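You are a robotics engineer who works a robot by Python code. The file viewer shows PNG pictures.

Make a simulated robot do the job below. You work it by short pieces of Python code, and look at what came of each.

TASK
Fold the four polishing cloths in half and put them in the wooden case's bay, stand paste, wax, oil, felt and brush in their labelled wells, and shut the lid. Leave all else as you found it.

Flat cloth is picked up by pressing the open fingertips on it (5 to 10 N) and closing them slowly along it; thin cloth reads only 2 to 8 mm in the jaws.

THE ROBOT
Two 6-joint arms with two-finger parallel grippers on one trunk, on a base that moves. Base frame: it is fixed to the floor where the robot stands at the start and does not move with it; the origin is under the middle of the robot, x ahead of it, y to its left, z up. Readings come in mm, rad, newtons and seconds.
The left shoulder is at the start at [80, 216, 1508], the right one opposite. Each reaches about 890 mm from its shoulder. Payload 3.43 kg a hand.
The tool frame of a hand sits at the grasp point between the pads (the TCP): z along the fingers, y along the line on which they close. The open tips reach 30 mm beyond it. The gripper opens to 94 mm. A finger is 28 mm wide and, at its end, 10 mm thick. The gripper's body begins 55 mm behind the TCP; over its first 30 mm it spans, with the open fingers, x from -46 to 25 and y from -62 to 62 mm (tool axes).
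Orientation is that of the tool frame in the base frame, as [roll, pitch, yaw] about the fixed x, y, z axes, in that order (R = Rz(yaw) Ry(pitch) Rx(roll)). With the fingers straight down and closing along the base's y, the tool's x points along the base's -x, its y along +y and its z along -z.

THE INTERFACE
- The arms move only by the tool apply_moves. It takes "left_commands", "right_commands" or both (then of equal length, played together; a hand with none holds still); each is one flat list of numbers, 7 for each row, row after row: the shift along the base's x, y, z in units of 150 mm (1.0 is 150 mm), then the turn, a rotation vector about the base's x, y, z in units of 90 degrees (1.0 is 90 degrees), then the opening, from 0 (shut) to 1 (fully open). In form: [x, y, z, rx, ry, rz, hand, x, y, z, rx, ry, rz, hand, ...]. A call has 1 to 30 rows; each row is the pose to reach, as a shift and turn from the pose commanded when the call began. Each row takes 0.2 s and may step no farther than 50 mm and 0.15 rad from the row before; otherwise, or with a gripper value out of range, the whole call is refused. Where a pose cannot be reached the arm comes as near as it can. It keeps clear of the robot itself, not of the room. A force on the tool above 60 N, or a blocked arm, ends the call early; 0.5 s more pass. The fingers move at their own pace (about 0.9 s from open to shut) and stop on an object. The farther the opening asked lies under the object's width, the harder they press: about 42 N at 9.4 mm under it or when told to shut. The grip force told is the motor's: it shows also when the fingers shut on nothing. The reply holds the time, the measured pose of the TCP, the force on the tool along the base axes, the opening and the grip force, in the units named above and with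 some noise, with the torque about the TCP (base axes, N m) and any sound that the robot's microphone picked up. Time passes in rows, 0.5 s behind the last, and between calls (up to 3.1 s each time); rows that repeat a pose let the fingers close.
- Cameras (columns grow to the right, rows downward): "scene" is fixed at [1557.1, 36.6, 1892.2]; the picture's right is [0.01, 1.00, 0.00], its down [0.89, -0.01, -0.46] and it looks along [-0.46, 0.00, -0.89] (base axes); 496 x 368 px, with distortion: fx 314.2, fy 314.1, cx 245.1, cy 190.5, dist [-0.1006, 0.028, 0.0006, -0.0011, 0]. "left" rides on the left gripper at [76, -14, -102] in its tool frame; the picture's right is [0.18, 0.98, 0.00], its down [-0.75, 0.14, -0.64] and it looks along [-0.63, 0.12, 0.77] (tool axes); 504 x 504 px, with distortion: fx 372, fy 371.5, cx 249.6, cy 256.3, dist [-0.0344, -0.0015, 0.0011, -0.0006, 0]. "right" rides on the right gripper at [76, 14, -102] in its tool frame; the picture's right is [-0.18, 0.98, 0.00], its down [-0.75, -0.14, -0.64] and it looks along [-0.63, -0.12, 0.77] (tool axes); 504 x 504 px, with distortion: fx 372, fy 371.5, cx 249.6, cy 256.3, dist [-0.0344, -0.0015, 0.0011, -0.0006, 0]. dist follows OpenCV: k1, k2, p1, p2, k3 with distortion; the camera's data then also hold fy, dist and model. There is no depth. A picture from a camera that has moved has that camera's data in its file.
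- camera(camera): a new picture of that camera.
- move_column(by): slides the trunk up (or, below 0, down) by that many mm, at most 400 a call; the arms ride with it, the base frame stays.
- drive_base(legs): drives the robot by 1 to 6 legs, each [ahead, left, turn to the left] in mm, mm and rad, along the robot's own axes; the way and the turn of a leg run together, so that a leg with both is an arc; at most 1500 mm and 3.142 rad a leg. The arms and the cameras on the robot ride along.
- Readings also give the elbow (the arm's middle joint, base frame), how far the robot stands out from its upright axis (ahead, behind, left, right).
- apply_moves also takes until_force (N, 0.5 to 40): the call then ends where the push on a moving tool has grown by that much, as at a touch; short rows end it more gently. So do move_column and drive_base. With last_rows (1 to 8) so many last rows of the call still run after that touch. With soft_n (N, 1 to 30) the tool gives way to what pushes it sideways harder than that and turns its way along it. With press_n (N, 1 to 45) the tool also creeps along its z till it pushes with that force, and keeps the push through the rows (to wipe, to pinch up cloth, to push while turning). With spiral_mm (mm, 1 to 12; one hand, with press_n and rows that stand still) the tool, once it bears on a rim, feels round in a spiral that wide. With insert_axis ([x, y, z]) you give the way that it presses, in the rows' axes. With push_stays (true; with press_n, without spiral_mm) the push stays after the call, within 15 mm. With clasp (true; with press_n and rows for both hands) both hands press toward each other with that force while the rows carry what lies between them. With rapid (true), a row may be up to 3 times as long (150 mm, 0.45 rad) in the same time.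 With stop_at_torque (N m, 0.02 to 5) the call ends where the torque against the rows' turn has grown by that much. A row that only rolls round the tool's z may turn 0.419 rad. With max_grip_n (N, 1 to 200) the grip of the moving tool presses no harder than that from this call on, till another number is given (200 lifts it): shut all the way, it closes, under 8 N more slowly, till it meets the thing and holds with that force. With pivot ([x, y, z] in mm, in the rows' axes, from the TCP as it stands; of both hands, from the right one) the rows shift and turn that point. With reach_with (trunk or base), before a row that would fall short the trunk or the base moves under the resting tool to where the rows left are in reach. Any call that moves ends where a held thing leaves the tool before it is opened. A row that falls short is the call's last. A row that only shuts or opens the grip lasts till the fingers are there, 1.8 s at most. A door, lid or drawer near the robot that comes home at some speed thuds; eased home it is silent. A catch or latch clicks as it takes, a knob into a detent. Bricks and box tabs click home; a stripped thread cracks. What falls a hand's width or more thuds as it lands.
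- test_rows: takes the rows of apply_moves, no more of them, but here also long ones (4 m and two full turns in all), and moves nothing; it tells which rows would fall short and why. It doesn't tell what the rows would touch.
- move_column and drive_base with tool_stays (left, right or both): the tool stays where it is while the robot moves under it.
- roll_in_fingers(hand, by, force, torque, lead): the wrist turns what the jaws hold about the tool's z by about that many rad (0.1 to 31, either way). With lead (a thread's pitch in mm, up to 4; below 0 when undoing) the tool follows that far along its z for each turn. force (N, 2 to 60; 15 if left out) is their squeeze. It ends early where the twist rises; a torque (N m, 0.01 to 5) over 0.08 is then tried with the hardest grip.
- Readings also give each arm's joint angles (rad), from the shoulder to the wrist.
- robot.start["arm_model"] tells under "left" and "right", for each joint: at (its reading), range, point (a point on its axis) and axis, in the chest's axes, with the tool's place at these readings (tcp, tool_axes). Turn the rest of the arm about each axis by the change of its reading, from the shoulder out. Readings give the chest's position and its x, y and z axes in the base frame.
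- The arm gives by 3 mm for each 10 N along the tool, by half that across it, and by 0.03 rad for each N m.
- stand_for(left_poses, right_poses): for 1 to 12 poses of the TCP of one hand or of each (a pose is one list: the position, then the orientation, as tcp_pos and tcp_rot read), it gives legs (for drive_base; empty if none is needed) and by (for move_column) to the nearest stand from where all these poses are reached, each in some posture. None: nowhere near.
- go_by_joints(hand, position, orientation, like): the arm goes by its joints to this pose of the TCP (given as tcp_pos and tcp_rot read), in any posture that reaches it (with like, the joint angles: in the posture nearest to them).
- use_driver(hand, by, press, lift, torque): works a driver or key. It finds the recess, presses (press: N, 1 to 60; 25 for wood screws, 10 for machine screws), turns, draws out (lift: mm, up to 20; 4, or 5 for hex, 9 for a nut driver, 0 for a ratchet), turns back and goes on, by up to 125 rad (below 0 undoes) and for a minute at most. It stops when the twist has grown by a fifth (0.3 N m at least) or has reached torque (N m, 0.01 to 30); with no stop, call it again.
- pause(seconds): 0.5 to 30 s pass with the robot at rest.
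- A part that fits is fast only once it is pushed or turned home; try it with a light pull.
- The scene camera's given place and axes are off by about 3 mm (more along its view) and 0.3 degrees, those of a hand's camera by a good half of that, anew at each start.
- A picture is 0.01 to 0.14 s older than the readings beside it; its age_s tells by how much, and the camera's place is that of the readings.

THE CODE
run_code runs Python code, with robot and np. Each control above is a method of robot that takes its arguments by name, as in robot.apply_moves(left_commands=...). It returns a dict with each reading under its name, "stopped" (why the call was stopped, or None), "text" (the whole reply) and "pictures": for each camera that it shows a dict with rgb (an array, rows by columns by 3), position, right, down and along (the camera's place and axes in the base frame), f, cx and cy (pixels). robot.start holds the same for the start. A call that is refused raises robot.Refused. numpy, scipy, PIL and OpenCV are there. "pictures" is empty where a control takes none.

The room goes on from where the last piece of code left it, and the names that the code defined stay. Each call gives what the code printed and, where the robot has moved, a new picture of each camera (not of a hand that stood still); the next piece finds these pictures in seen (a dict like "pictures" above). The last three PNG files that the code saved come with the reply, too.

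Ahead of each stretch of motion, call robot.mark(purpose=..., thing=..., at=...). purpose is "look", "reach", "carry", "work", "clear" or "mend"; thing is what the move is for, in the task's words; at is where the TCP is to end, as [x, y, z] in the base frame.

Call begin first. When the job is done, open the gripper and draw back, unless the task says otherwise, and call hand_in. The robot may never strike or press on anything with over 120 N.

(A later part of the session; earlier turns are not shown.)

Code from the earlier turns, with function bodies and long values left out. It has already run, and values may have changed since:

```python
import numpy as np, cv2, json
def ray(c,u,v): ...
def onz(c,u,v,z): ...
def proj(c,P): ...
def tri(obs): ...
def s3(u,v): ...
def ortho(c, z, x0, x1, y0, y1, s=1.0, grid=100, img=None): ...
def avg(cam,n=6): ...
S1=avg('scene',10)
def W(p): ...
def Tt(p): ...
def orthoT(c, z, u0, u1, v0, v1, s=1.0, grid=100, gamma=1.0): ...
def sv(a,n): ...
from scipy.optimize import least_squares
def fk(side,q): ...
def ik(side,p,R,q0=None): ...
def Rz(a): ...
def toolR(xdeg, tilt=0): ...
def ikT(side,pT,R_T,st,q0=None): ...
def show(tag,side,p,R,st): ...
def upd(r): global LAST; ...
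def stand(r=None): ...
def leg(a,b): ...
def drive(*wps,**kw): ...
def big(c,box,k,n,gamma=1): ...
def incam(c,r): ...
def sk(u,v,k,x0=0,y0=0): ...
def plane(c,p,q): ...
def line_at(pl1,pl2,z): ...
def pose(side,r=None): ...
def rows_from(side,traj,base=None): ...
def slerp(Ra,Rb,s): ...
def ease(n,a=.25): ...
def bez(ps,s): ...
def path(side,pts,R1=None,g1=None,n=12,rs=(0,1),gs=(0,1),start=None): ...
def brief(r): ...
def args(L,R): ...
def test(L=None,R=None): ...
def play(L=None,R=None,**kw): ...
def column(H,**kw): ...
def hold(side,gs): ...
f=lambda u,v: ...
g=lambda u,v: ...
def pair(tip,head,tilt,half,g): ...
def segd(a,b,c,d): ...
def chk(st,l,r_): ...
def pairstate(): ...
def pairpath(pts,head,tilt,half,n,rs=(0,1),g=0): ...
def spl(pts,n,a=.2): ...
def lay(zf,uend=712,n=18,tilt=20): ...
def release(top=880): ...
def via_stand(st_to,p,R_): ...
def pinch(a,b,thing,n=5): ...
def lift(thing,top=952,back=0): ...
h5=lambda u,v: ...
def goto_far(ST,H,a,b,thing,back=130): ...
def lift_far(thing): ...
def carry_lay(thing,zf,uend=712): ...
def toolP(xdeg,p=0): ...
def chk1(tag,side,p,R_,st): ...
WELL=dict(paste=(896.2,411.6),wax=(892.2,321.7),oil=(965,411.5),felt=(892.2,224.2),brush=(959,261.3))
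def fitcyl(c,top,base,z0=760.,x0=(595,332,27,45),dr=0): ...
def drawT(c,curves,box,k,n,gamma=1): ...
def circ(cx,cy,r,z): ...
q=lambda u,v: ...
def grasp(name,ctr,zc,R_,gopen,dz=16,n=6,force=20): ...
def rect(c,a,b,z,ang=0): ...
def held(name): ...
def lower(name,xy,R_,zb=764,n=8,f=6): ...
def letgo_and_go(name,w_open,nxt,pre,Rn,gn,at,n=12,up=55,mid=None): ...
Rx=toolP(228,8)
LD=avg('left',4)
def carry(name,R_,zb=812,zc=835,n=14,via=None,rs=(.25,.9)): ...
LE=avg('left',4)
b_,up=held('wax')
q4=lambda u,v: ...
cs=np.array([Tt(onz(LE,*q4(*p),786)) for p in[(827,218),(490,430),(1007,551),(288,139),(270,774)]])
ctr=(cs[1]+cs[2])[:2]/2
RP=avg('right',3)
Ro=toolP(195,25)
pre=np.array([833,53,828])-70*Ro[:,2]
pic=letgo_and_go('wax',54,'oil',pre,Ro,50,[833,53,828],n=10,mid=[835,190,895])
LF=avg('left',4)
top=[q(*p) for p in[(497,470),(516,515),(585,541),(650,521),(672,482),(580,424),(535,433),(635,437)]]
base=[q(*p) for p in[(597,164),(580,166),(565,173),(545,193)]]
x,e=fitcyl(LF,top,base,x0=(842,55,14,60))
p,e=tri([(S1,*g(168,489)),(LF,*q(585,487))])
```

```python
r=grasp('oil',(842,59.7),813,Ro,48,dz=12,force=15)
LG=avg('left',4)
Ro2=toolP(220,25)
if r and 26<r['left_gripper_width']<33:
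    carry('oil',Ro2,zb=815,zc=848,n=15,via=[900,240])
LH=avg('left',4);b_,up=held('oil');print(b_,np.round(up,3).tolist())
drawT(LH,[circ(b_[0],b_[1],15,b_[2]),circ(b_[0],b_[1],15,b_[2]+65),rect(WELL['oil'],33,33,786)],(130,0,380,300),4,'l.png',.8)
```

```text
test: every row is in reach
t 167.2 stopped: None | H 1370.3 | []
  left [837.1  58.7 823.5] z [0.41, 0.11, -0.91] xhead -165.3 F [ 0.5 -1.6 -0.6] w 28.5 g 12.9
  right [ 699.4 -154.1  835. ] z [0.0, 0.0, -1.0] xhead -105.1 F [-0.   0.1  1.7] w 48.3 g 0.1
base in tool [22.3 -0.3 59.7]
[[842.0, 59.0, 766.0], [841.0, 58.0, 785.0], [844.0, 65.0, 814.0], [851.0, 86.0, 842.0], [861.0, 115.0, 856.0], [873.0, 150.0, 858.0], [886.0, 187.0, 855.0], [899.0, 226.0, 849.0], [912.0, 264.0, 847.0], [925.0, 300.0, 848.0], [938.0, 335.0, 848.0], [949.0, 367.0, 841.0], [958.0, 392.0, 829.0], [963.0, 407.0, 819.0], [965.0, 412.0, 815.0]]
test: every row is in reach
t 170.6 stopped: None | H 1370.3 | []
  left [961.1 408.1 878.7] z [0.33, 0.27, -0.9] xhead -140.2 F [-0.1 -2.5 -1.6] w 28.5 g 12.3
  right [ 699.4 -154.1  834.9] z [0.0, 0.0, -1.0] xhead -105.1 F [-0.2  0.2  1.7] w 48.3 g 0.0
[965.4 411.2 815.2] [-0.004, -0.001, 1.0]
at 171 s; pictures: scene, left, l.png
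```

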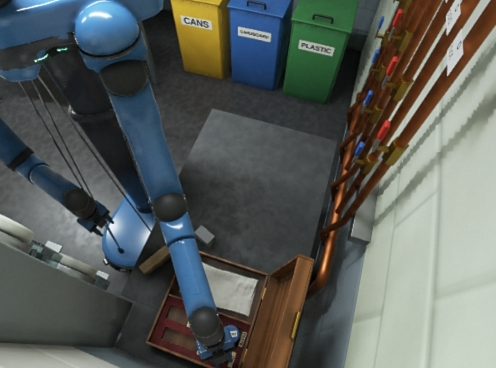

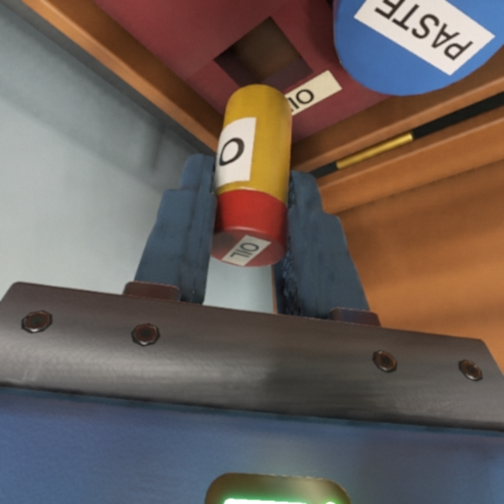

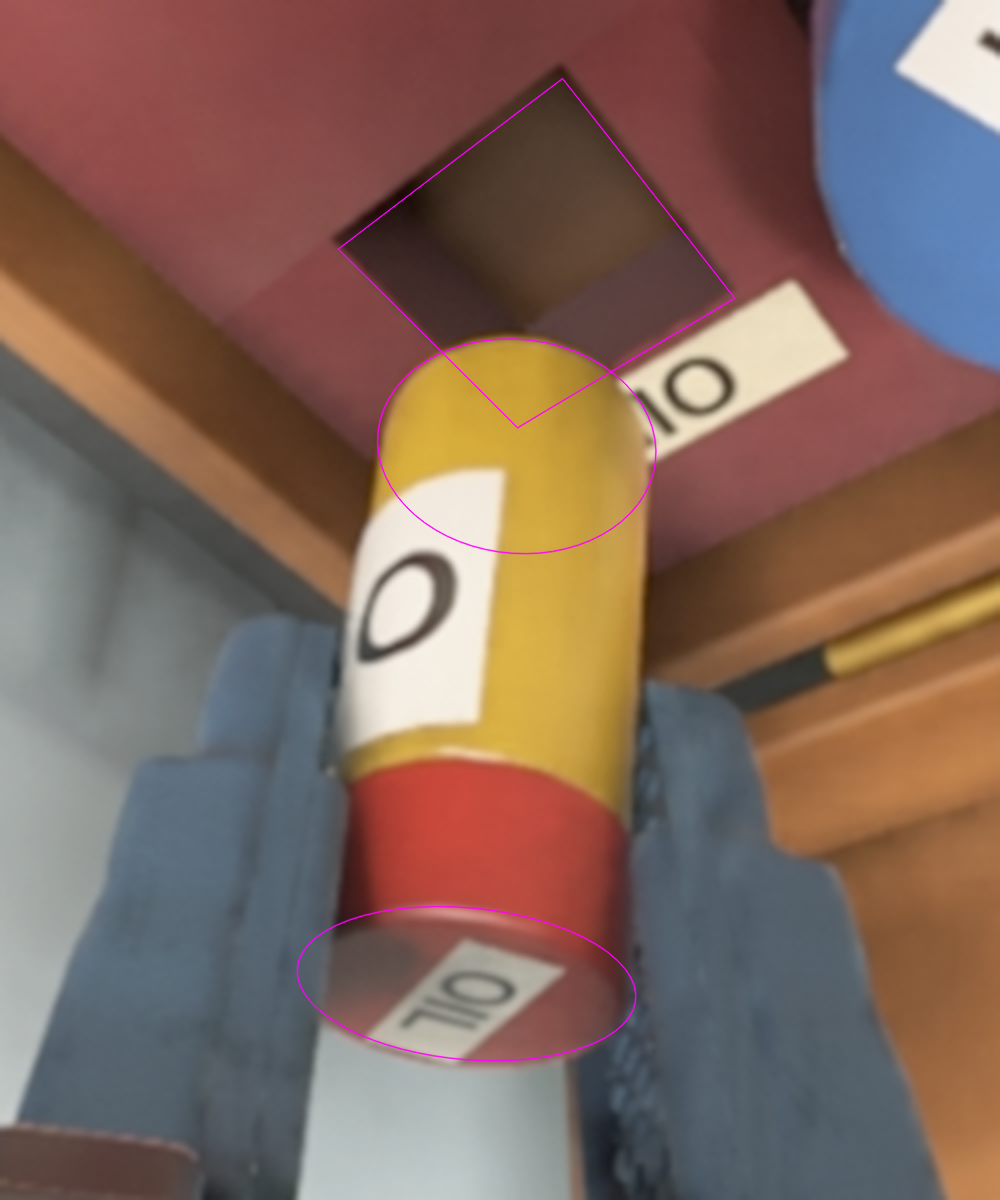

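```python
k4=lambda u,v:sk(u,v,4,130,0)
cs=np.array([Tt(onz(LH,*k4(*p),786)) for p in[(562,65),(333,240),(735,293)]]);print(cs)
ctr=(cs[1]+cs[2])[:2]/2
pts=np.array([Tt(onz(LH,*k4(*p),b_[2]))[:2] for p in[(512,335),(450,345),(405,380),(575,347),(625,388)]])
cb=least_squares(lambda c:np.linalg.norm(pts-c,axis=1)-14.5,b_[:2]).x;print(ctr,cb,b_)
WELL['oil']=tuple(ctr-(cb-b_[:2]));print(WELL['oil'])
r=lower('oil',WELL['oil'],Ro2,f=5)
```

```text
[[947.7 393.9 786. ]
 [981.1 393.8 786. ]
 [948.1 427.5 786. ]]
[964.6 410.7] [964.9 410.5] [965.4 411.2 815.2]
(np.float64(965.0870272558858), np.float64(411.34667400276777))
t 173.7 stopped: stopped in row 8 (left hand): the force on the tool changed by as much as was asked; the commanded pose now lies on the row's line, as far along as the tool got | H 1370.3 | []
  left [960.9 408.7 831.2] z [0.33, 0.28, -0.9] xhead -139.6 F [ 1.6 -0.4  0.6] w 28.5 g 12.6
  right [ 699.5 -154.   834.9] z [0.0, 0.0, -1.0] xhead -105.1 F [-0.8 -0.3  1.7] w 48.3 g 0.0
base [965.2 412.  767.7] [-0.006, -0.003, 1.0]
at 174 s; pictures: scene, left
```

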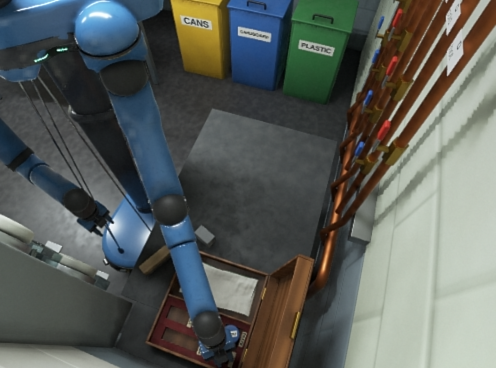

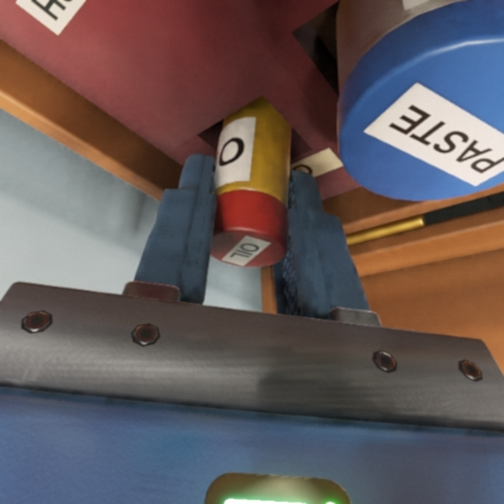

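```python
Rf=toolP(248,8);pre=np.array([606,207,812])-70*Rf[:,2];print(pre)
pic=letgo_and_go('oil',38,'felt',pre,Rf,60,[606,207,812],n=13)
LI=avg('left',4);big(pic,(0,0,504,320),2,'p.png');big(LI,(100,0,400,260),4,'l.png',1.2)
```

```text
[602.4 198.  881.3]
t 175.4 stopped: None | H 1370.3 | []
  left [960.6 407.8 886. ] z [0.33, 0.27, -0.9] xhead -139.6 F [-0.2 -0.2 -3. ] w 37.6 g 0.1
  right [ 699.3 -154.1  834.9] z [0.0, 0.0, -1.0] xhead -105.1 F [-0.9 -0.3  1.8] w 48.3 g 0.0
test: left hand would fall short: row 13 (row 13: the arm would meet the robot's body; short by 3.0 mm and 0.0 rad; the last pose is in reach with the trunk moved by -50.0 mm; with reach_with the robot looks for a place from which the rows are in reach)
at 175 s; pictures: scene, left, p.png, l.png
```

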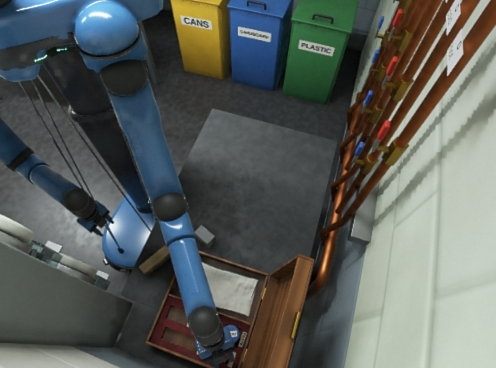

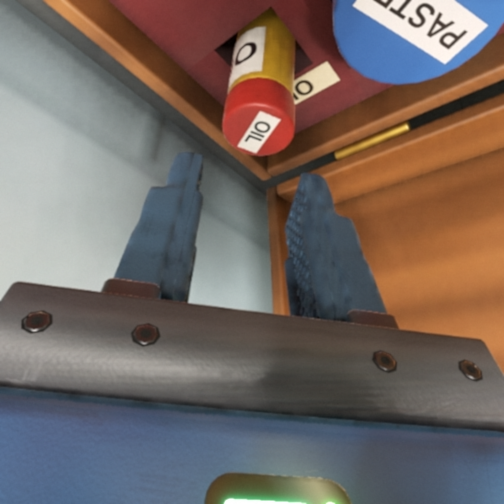

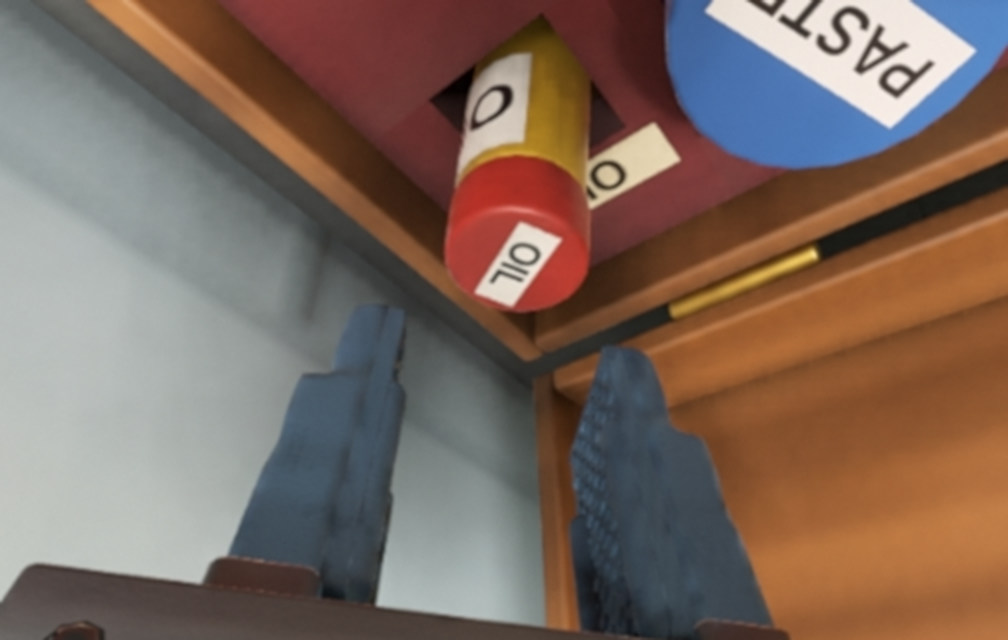

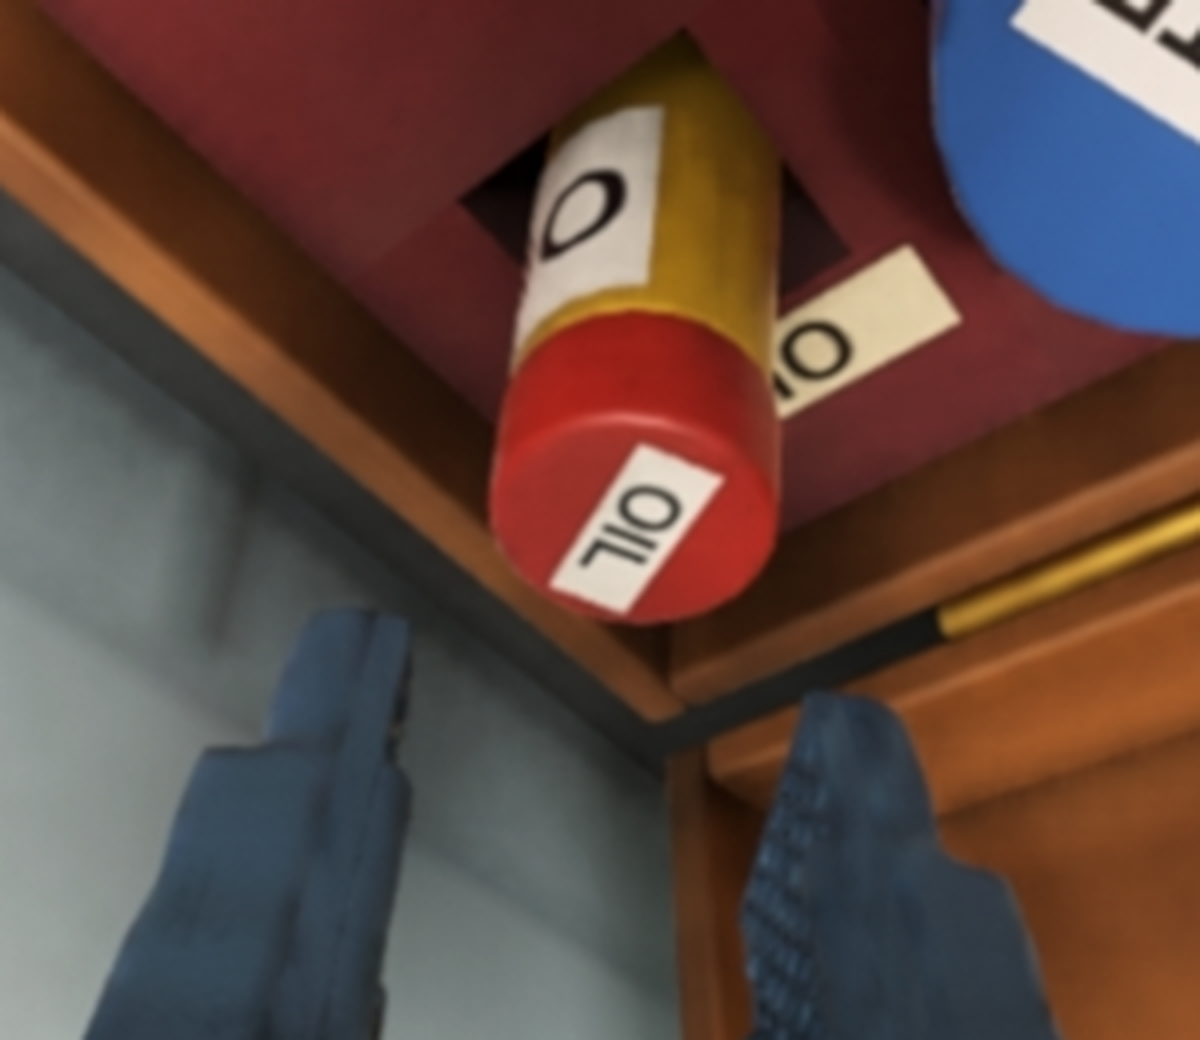

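```python
Rf=toolP(248,2);pre=np.array([606,206,876.])
L=path('left',[pre],Rf,60/94,n=13)
L2=L+[(np.array([607,208,z]),Rf,.6) for z in(840,812,850,878)]+[(np.array([607+(892-607)*s,208+16*s,878]),toolP(248+22*s,2),.6) for s in np.linspace(.15,1,7)]
t=test(L2)
if 'every row is in reach' in t['text']:
    play(L);LI=avg('left',4);big(LI,(100,0,400,260),4,'l.png',1.2)
```

```text
test: every row is in reach
t 178.4 stopped: None | H 1370.3 | []
  left [606.7 206.7 876.4] z [0.01, 0.03, -1.0] xhead -112.3 F [ 0.9  0.4 -1. ] w 59.7 g 0.0
  right [ 699.3 -154.1  835. ] z [0.0, 0.0, -1.0] xhead -105.1 F [-1.3 -0.3  1.5] w 48.3 g 0.0
at 178 s; pictures: scene, left, l.png
```

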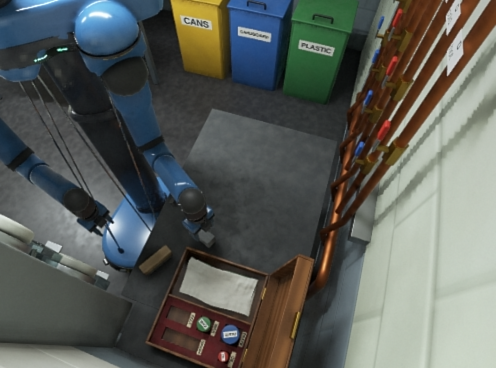

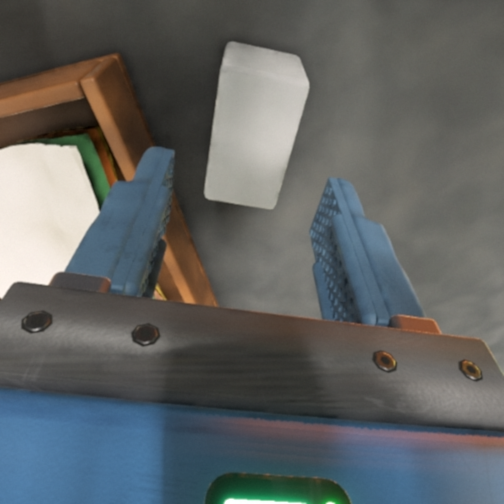

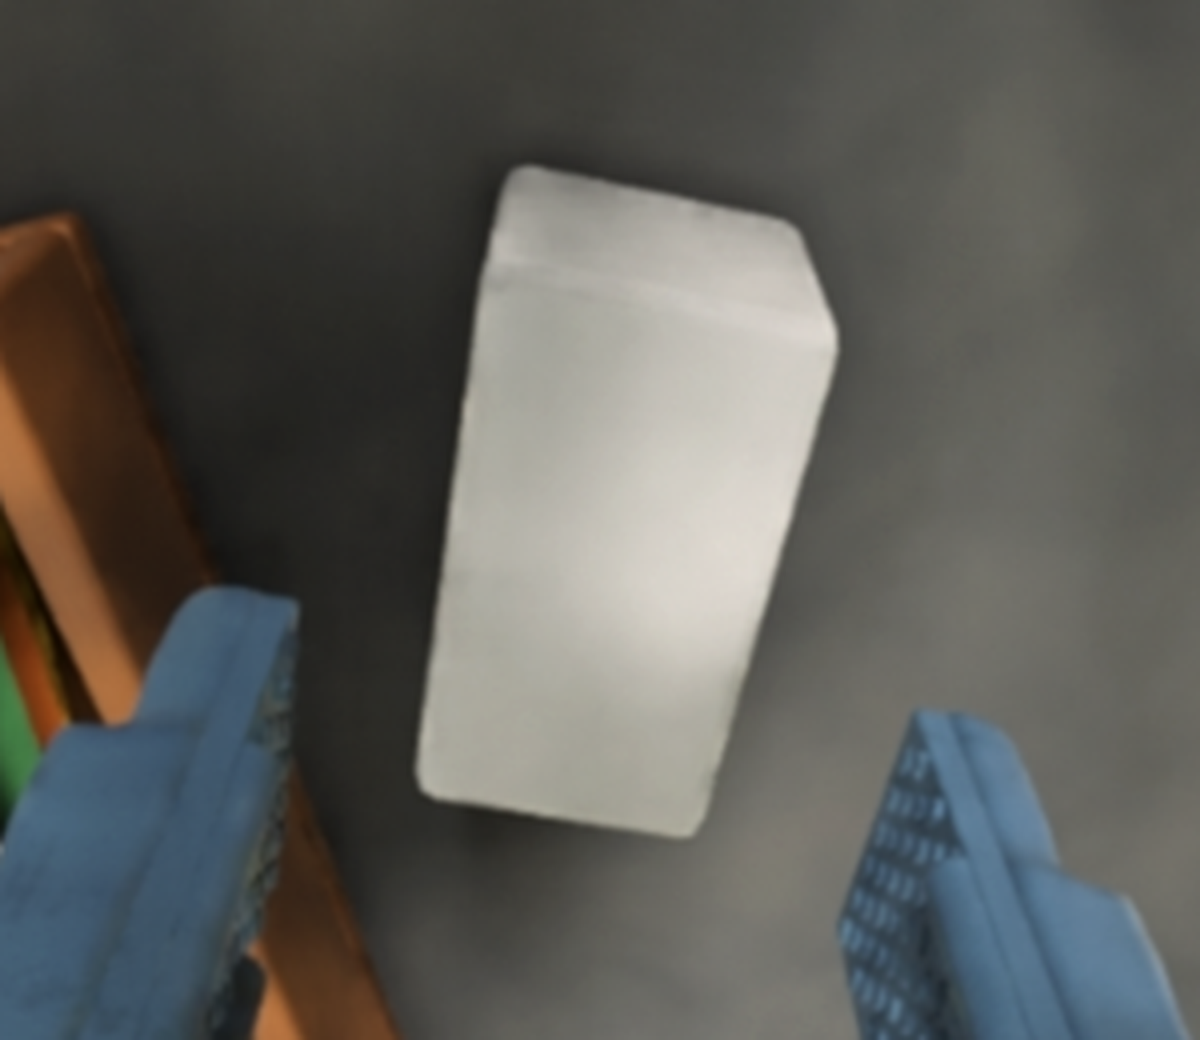

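```python
def fitbox(c,obs,x0):
    # obs: (pixel, level 0/1, axis 0 long/1 cross, sign)
    def f(x):
        Rb=Rz(np.radians(x[2]))[:2,:2];e=[]
        for p,lv,ax,sg in obs:
            d=Rb.T@(Tt(onz(c,*p,760+lv*x[5]))[:2]-x[:2]);e.append(d[ax]-sg*x[3+ax]/2)
        return e
    r=least_squares(f,x0);return r.x,np.round(r.fun,1)
m=lambda u,v:sk(u,v,4,100,0)
obs=[(m(478,310),1,1,-1),(m(420,740),1,1,-1),(m(830,380),1,1,1),(m(712,790),1,1,1),(m(450,801),1,0,1),(m(670,836),1,0,1),(m(550,168),0,0,-1),(m(770,215),0,0,-1),(m(520,268),1,0,-1),(m(800,324),1,0,-1)]
xf,e=fitbox(LI,obs,(607,208,68,69,39,42));print(xf,e)
drawT(LI,[rect(xf,xf[3],xf[4],760,xf[2]),rect(xf,xf[3],xf[4],760+xf[5],xf[2])],(170,20,350,230),5,'l.png')
drawT(LD,[rect(xf,xf[3],xf[4],760,xf[2]),rect(xf,xf[3],xf[4],760+xf[5],xf[2])],(240,130,400,310),5,'l2.png')
```

```text
[606.8 206.1  67.5  67.8  39.1  47.6] [ 0.1 -0.1  0.1 -0.1  0.1 -0.1  0.  -0.   0.1 -0.1]
at 178 s; pictures: l.png, l2.png
```

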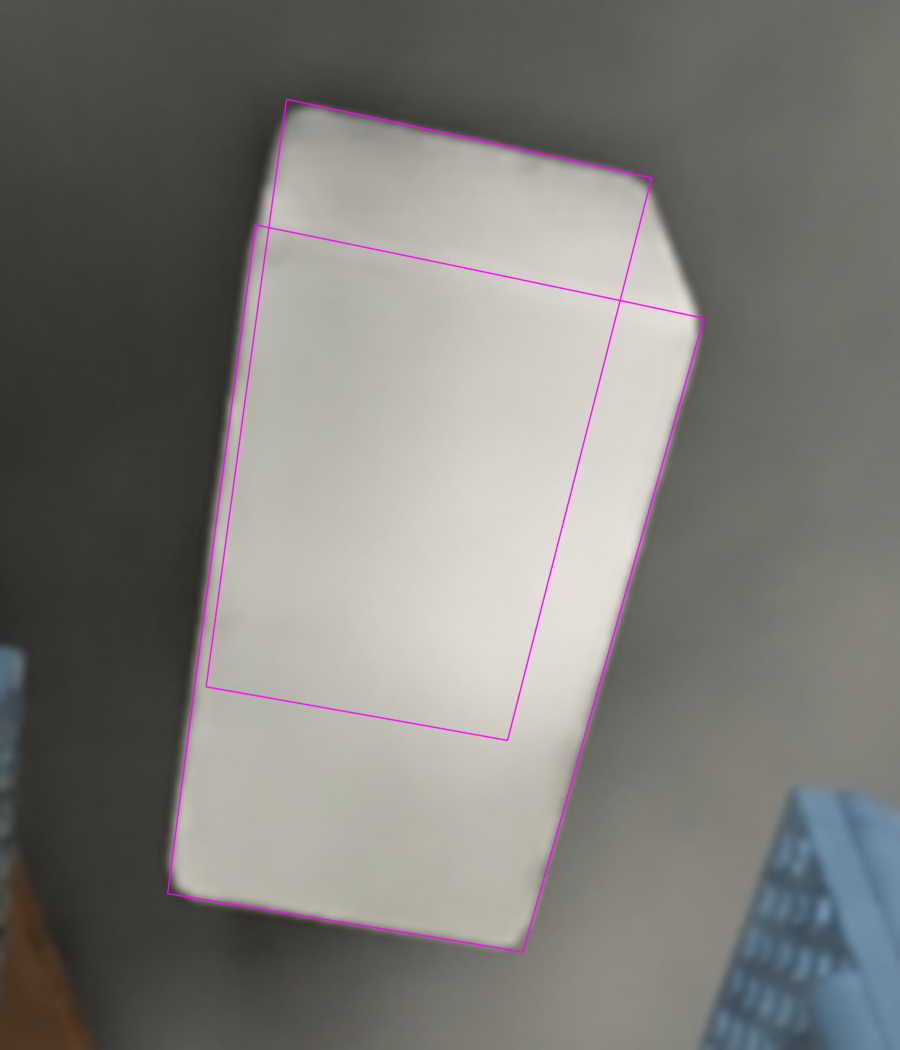

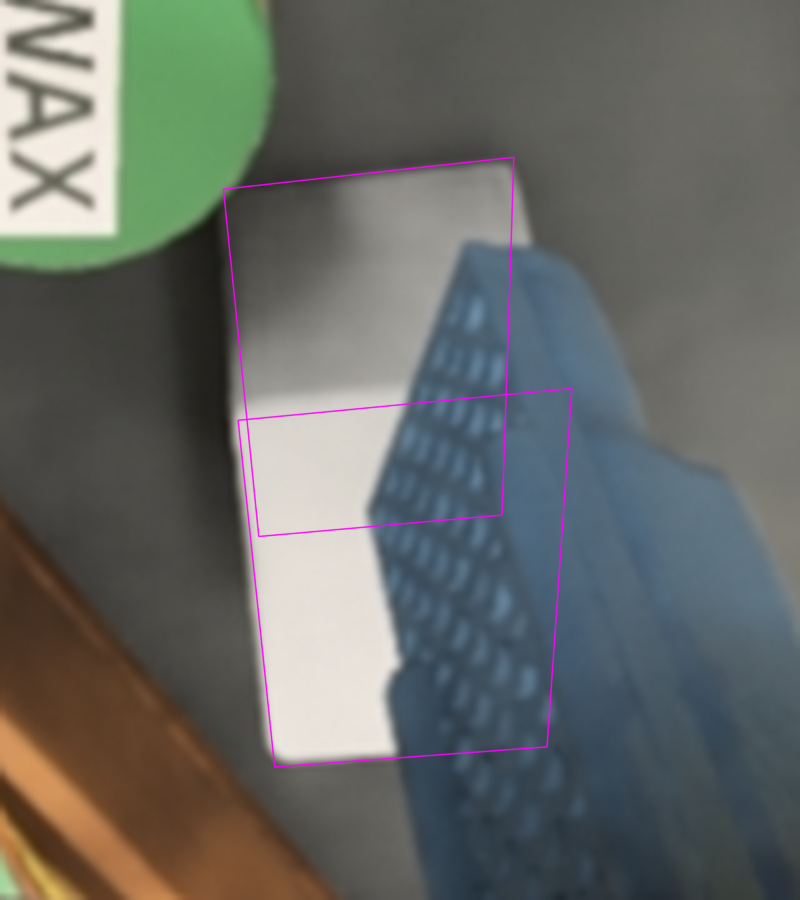

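```python
WELL['felt']=(893.4,222.7)
Rf=toolP(247.5,2)
r=grasp('felt',(607.1,206.9),797,Rf,58,force=15)
Rf2=toolP(270,2)
if r and 35<r['left_gripper_width']<43:
    carry('felt',Rf2,zb=810,zc=822,n=14)
LJ=avg('left',4);b_,up=held('felt');print(b_,np.round(up,3).tolist())
def headof(name):
    p,Rm=pose('left');x=Rm[:,0];return np.degrees(np.arctan2(x[1],x[0]))
hd=headof('felt');print(hd)
drawT(LJ,[rect(b_,69.5,40,b_[2],hd),rect(b_,69.5,40,b_[2]+45,hd),rect(WELL['felt'],43.5,73.5,786),rect(WELL['brush'],39,123.5,786)],(0,0,400,300),4,'l.png',.8)
```

```text
test: every row is in reach
t 182.0 stopped: None | H 1370.3 | []
  left [606.6 206.  813. ] z [0.01, 0.03, -1.0] xhead -112.3 F [ 0.2 -0.8 -0.1] w 39.5 g 12.5
  right [ 699.3 -154.1  835. ] z [0.0, 0.0, -1.0] xhead -105.1 F [-1.2 -0.4  1.5] w 48.3 g 0.1
base in tool [ 0.7 -0.1 53. ]
[[606.0, 207.0, 765.0], [606.0, 207.0, 781.0], [616.0, 207.0, 806.0], [638.0, 209.0, 823.0], [666.0, 210.0, 830.0], [696.0, 212.0, 828.0], [728.0, 214.0, 824.0], [760.0, 215.0, 822.0], [791.0, 217.0, 823.0], [820.0, 219.0, 824.0], [849.0, 220.0, 823.0], [874.0, 222.0, 818.0], [889.0, 222.0, 812.0], [893.0, 223.0, 810.0]]
test: every row is in reach
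t 185.2 stopped: None | H 1370.3 | []
  left [893.7 221.8 863.2] z [0.0, 0.03, -1.0] xhead -90.0 F [-1.4 -0.6 -1.2] w 39.5 g 12.2
  right [ 699.4 -154.1  834.9] z [0.0, 0.0, -1.0] xhead -105.1 F [-1.4 -0.4  1.5] w 48.3 g 0.1
[893.8 222.8 810.2] [-0.001, 0.002, 1.0]
-89.99009373631716
at 185 s; pictures: scene, left, l.png
```

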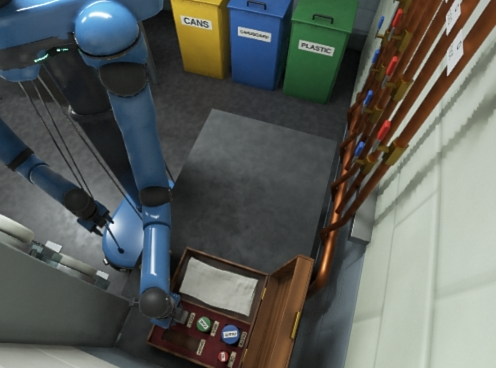

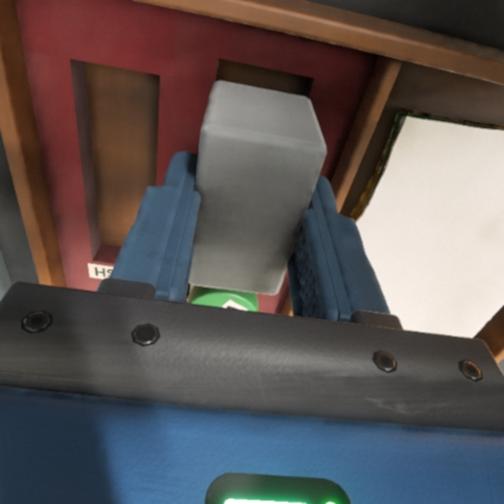

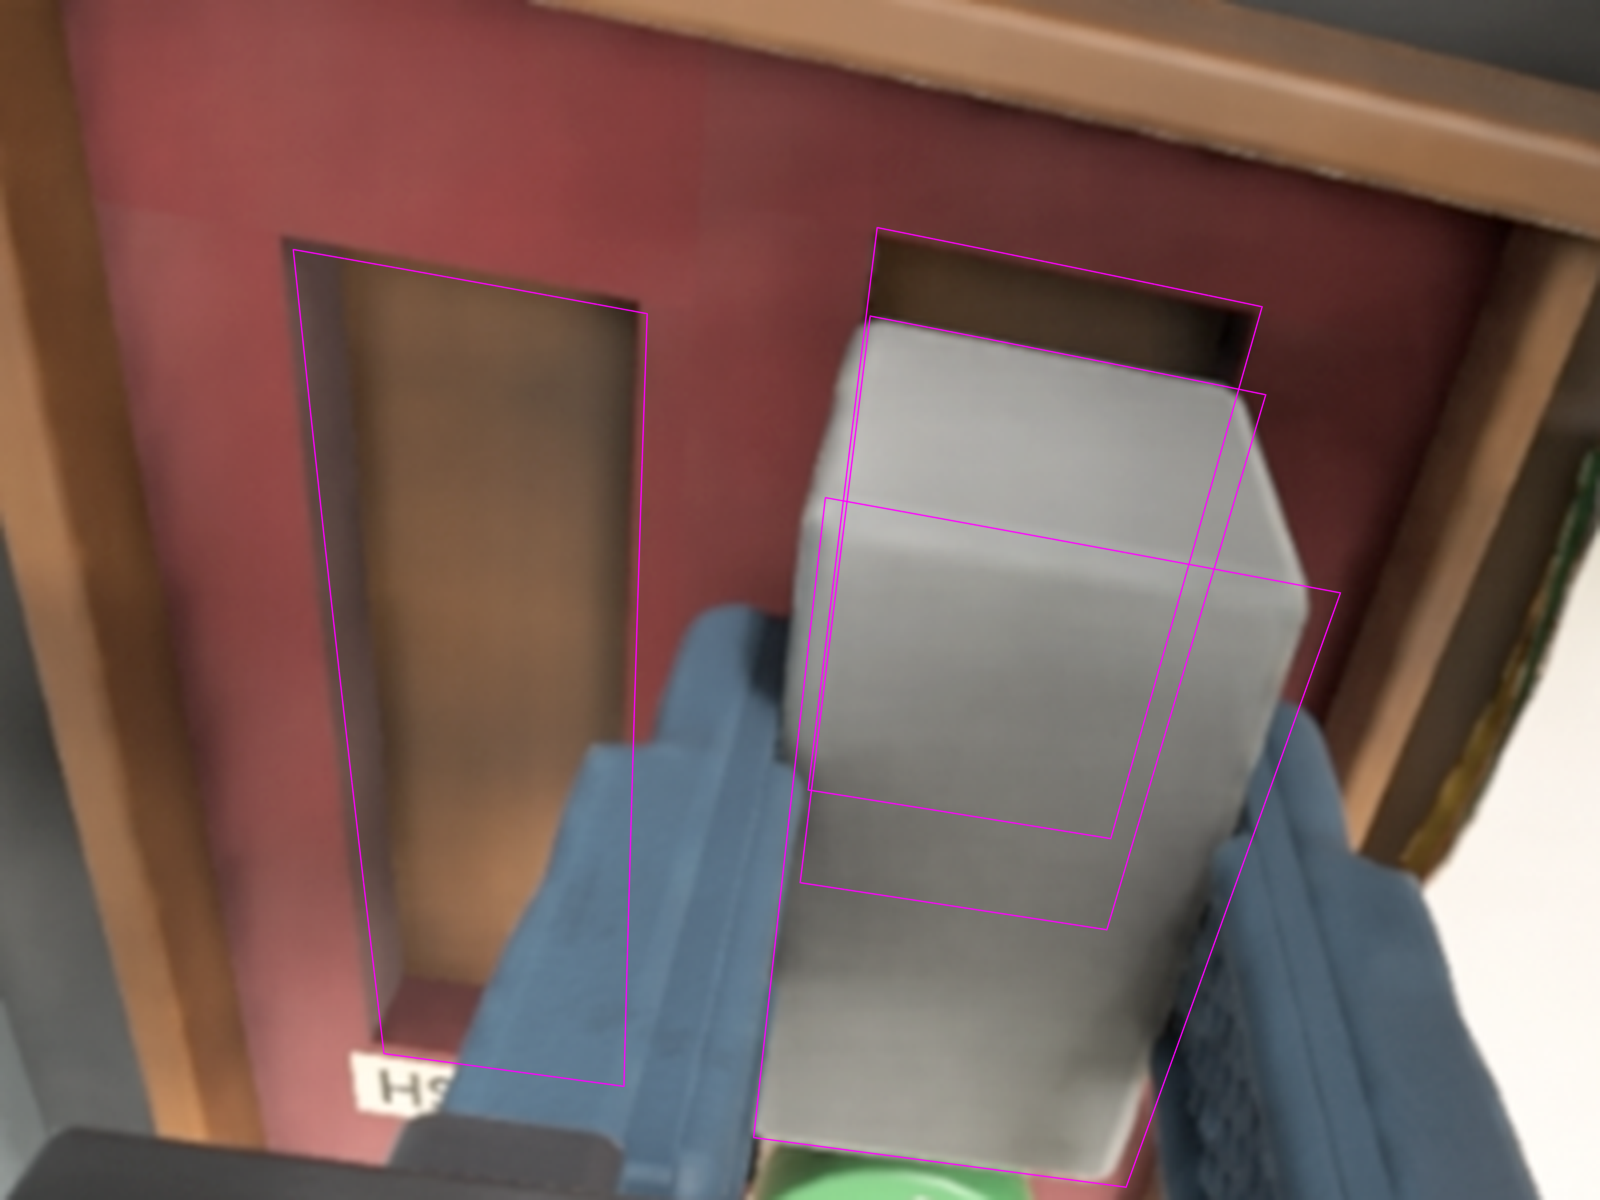

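```python
def fitbox2(c,obs,zb,h,Ld,Wd,x0):
    def f(x):
        Rb=Rz(np.radians(x[2]))[:2,:2];e=[]
        for p,lv,ax,sg in obs:
            d=Rb.T@(Tt(onz(c,*p,zb+lv*h))[:2]-x[:2]);e.append(d[ax]-sg*(Ld,Wd)[ax]/2)
        return e
    r=least_squares(f,x0);return r.x,np.round(r.fun,1)
n4=lambda u,v:sk(u,v,4,0,0)
obs=[(n4(800,545),1,1,-1),(n4(783,700),1,1,-1),(n4(1305,630),1,1,1),(n4(1265,740),1,1,1),(n4(1125,1140),1,1,1),(n4(800,1145),1,0,1),(n4(1080,1176),1,0,1),(n4(890,321),0,0,-1),(n4(1200,381),0,0,-1)]
xb,e=fitbox2(LJ,obs,b_[2],45,69.3,39.3,(*b_[:2],90));print(xb,e)
cw=np.array([Tt(onz(LJ,*n4(*p),786)) for p in[(876,232),(1258,309),(282,237),(640,302),(372,1042)]]);print(cw)
wf=np.array([(cw[0,0]+cw[1,0])/2,(cw[0,1]+cw[1,1])/2+36.6]);aw=np.degrees(np.arctan2(*(cw[4]-cw[2])[[1,0]]));print(wf,aw)
WELL['brush']=((cw[2,0]+cw[3,0])/2+(cw[4,0]-cw[2,0])/2,(cw[2,1]+cw[4,1])/2);print(WELL['brush'])
WELL['felt']=tuple(wf-(xb[:2]-b_[:2]));Rf2=toolP(270+(aw-xb[2]),2);print(WELL['felt'],aw-xb[2])
r=lower('felt',WELL['felt'],Rf2,f=5)
```

```text
[895.3 222.7  90.4] [-0.1 -0.3  0.4  0.2 -0.1  0.3 -0.4  0.   0.1]
[[915.2 186.5 786. ]
 [872.  186.3 786. ]
 [979.6 198.5 786. ]
 [940.3 198.5 786. ]
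 [980.1 320.9 786. ]]
[893.6 223. ] 89.7223934674804
(np.float64(960.2190661237421), np.float64(259.67528497776766))
(np.float64(892.0840062062687), np.float64(223.0655842094059)) -0.6612948635231533
t 188.0 stopped: stopped in row 8 (left hand): the force on the tool changed by as much as was asked; the commanded pose now lies on the row's line, as far along as the tool got | H 1370.2 | []
  left [892.2 222.3 821.1] z [-0.0, 0.04, -1.0] xhead -90.6 F [ 0.9 -0.2  0.3] w 39.5 g 12.4
  right [ 699.4 -154.1  834.9] z [0.0, 0.0, -1.0] xhead -105.1 F [-0.9  0.8  0.9] w 48.3 g 0.0
base [892.3 223.6 768.1] [0.001, -0.004, 1.0]
at 188 s; pictures: scene, left
```

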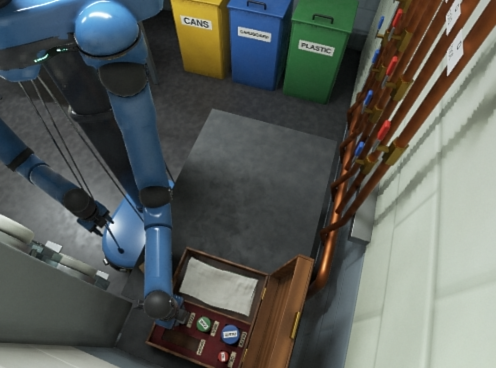

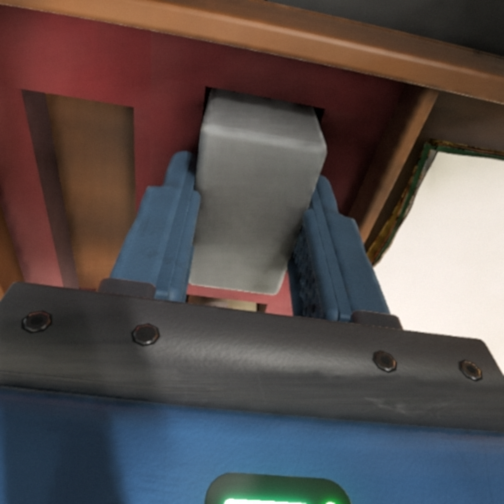

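```python
p,Rm=pose('left')
robot.mark(purpose='clear',thing='felt',at=W(p+[0,0,52]).tolist())
play([(p,Rm,50/94)]*2+[(p+[0,0,52*s],Rm,50/94) for s in(.15,.5,1)])
pic=avg('left',3)
Rb_=toolP(329,0);pre=np.array([758,72,876.])
robot.mark(purpose='reach',thing='brush',at=W([748,78,812]).tolist())
L=path('left',[[785,195,876],pre],Rb_,56/94,n=12,rs=(.25,1))
cam=np.array([a+R_@[100,-14,-102] for a,R_,_ in L]);print(cam.round().tolist())
t=test(L)
if 'every row is in reach' in t['text']: play(L)
LK=avg('left',4);big(pic,(0,0,504,320),2,'p.png');big(LK,(100,0,400,300),4,'l.png',1.0)
```

```text
t 189.9 stopped: None | H 1370.3 | []
  left [891.3 222.  873.6] z [0.0, 0.04, -1.0] xhead -90.6 F [ 0.3 -0.4 -1.1] w 49.4 g 0.1
  right [ 699.4 -154.2  834.9] z [0.0, 0.0, -1.0] xhead -105.1 F [-0.8  0.8  0.9] w 48.3 g 0.0
[[900.0, 117.0, 972.0], [889.0, 114.0, 972.0], [871.0, 106.0, 972.0], [855.0, 96.0, 973.0], [853.0, 87.0, 974.0], [851.0, 79.0, 975.0], [851.0, 69.0, 976.0], [851.0, 60.0, 977.0], [851.0, 50.0, 977.0], [851.0, 41.0, 978.0], [851.0, 35.0, 978.0], [851.0, 32.0, 978.0]]
test: every row is in reach
Traceback (most recent call last):
  File "code56", line 11, in <module>
    if 'every row is in reach' in t['text']: play(L)
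                                             ~~~~^^^
  File "code11", line 35, in play
    r=upd(robot.apply_moves(**args(L,R),**kw))
          ~~~~~~~~~~~~~~~~~^^^^^^^^^^^^^^^^^^
Refused: row 5 steps farther than a row can; nothing moved
at 190 s; pictures: scene, left
```

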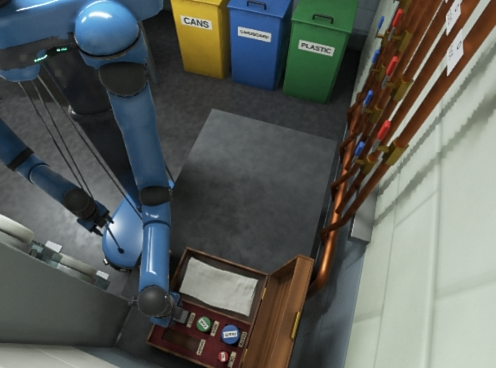

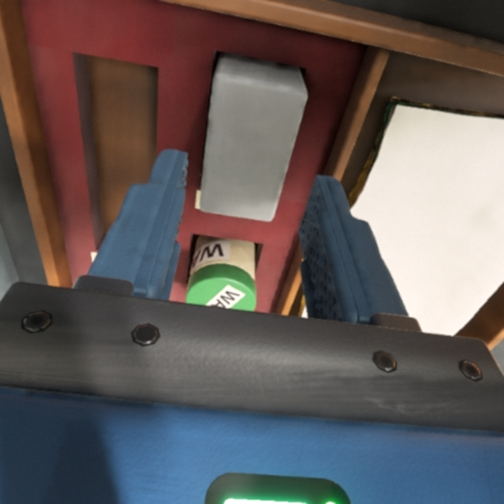

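```python
L=path('left',[[785,195,876],pre],Rb_,56/94,n=14,rs=(.25,1))
t=test(L)
if 'every row is in reach' in t['text']: play(L)
LK=avg('left',4);big(LK,(100,0,400,300),4,'l.png',1.0)
```

```text
test: every row is in reach
t 193.1 stopped: None | H 1370.3 | []
  left [758.2  71.7 876. ] z [0.0, 0.0, -1.0] xhead -30.9 F [ 0.1  0.7 -0.7] w 55.5 g 0.1
  right [ 699.3 -154.1  835. ] z [0.0, 0.0, -1.0] xhead -105.1 F [-0.8  0.9  0.9] w 48.3 g 0.1
at 193 s; pictures: scene, left, l.png
```

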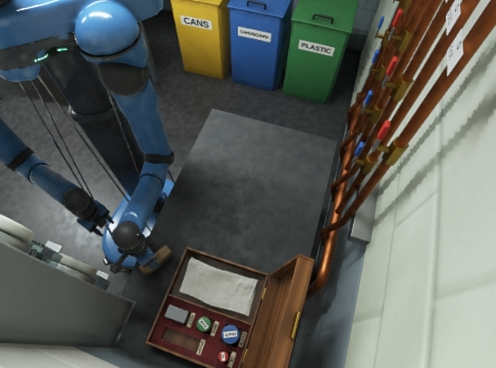

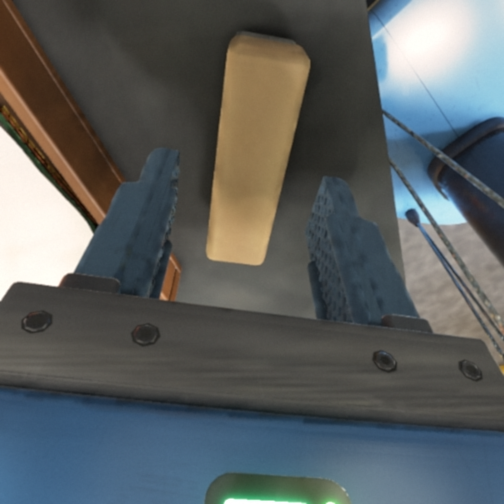

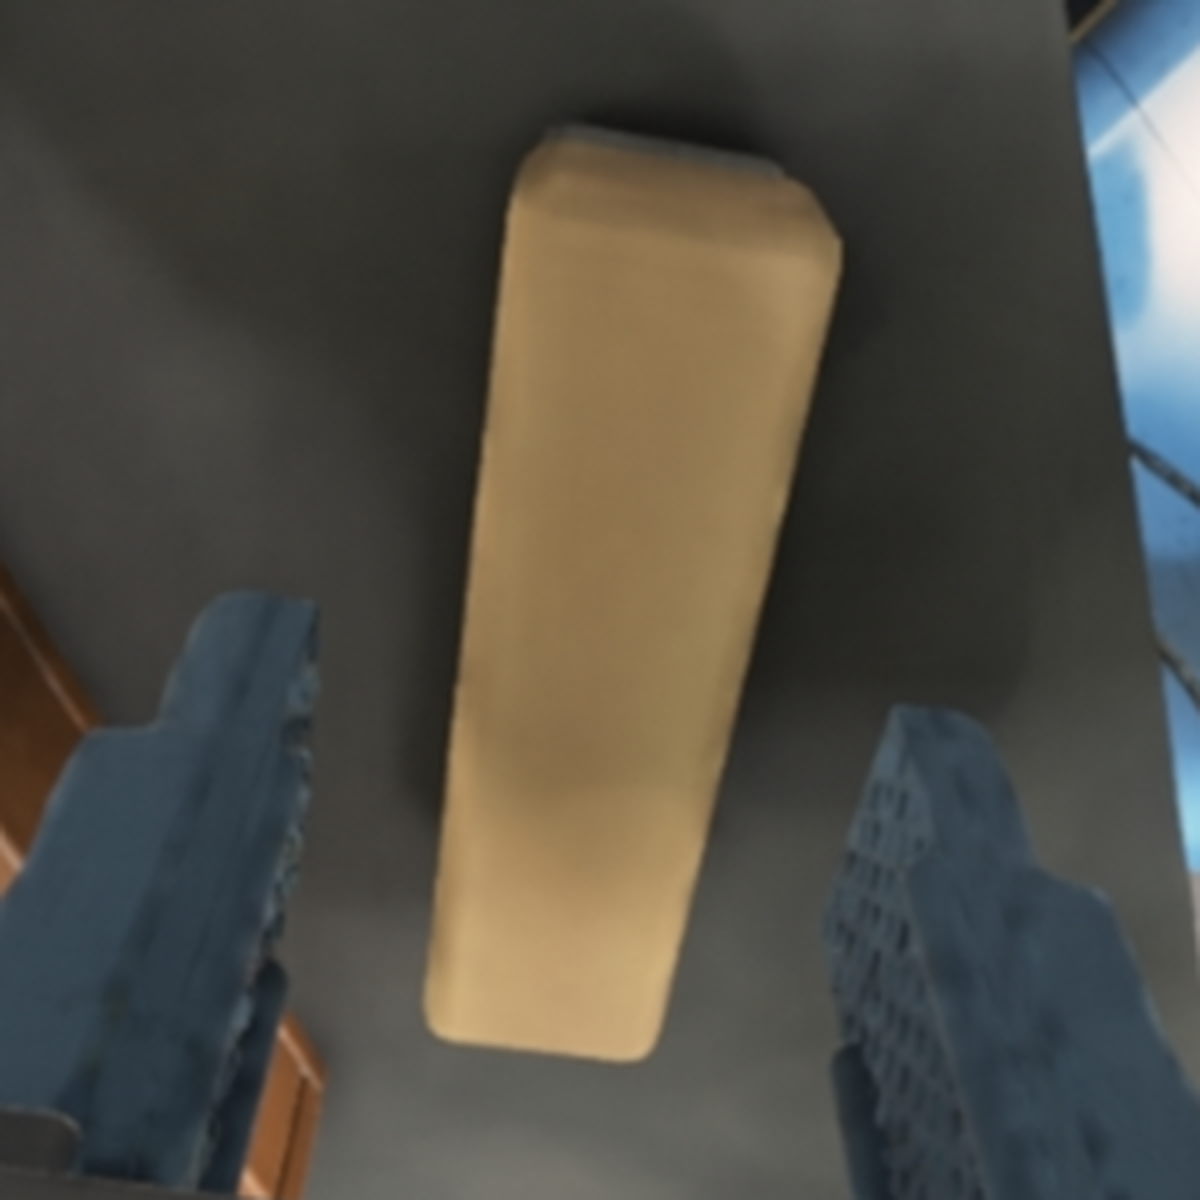

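```python
O=[(LK,m(505,250),1,1,-1),(LK,m(428,980),1,1,-1),(LK,m(835,300),1,1,1),(LK,m(668,1000),1,1,1),(LK,m(470,1046),1,0,1),(LK,m(620,1061),1,0,1),
   (LD,q(10,661),1,1,-1),(LD,q(80,660),1,1,-1),(LF,q(740,252),1,1,-1),(LF,q(1120,62),1,1,-1),(LF,q(600,163),1,0,-1),(LF,q(660,238),1,0,-1)]
def f(x):
    Rb=Rz(np.radians(x[2]))[:2,:2];e=[]
    for c,p,lv,ax,sg in O:
        d=Rb.T@(Tt(onz(c,*p,760+lv*x[5]))[:2]-x[:2]);e.append(d[ax]-sg*x[3+ax]/2)
    return e
r_=least_squares(f,(748,78,149,120,35,42));xq=r_.x;print(xq,np.round(r_.fun,1))
Rb=Rz(np.radians(xq[2]))[:2,:2]
for c,p in[(LK,m(590,125)),(LK,m(750,155)),(LD,q(20,402)),(LD,q(165,399))]: print(Rb.T@(Tt(onz(c,*p,760))[:2]-xq[:2]))
cv=[rect(xq,xq[3],xq[4],760,xq[2]),rect(xq,xq[3],xq[4],760+xq[5],xq[2])]
drawT(LK,cv,(170,10,350,290),4,'l.png');drawT(LD,cv,(0,110,180,250),5,'l2.png');drawT(LF,cv,(220,0,504,130),4,'l3.png')
```

```text
[748.   76.2 150.7 123.   35.7  45.4] [-0.2  0.1 -0.   0.   0.3 -0.3 -0.3 -0.3  0.3  0.6 -0.3  0.3]
[-56.6 -10.3]
[-56.5  10.7]
[21.6 16.1]
[53.7 15.8]
at 193 s; pictures: l.png, l2.png, l3.png
```

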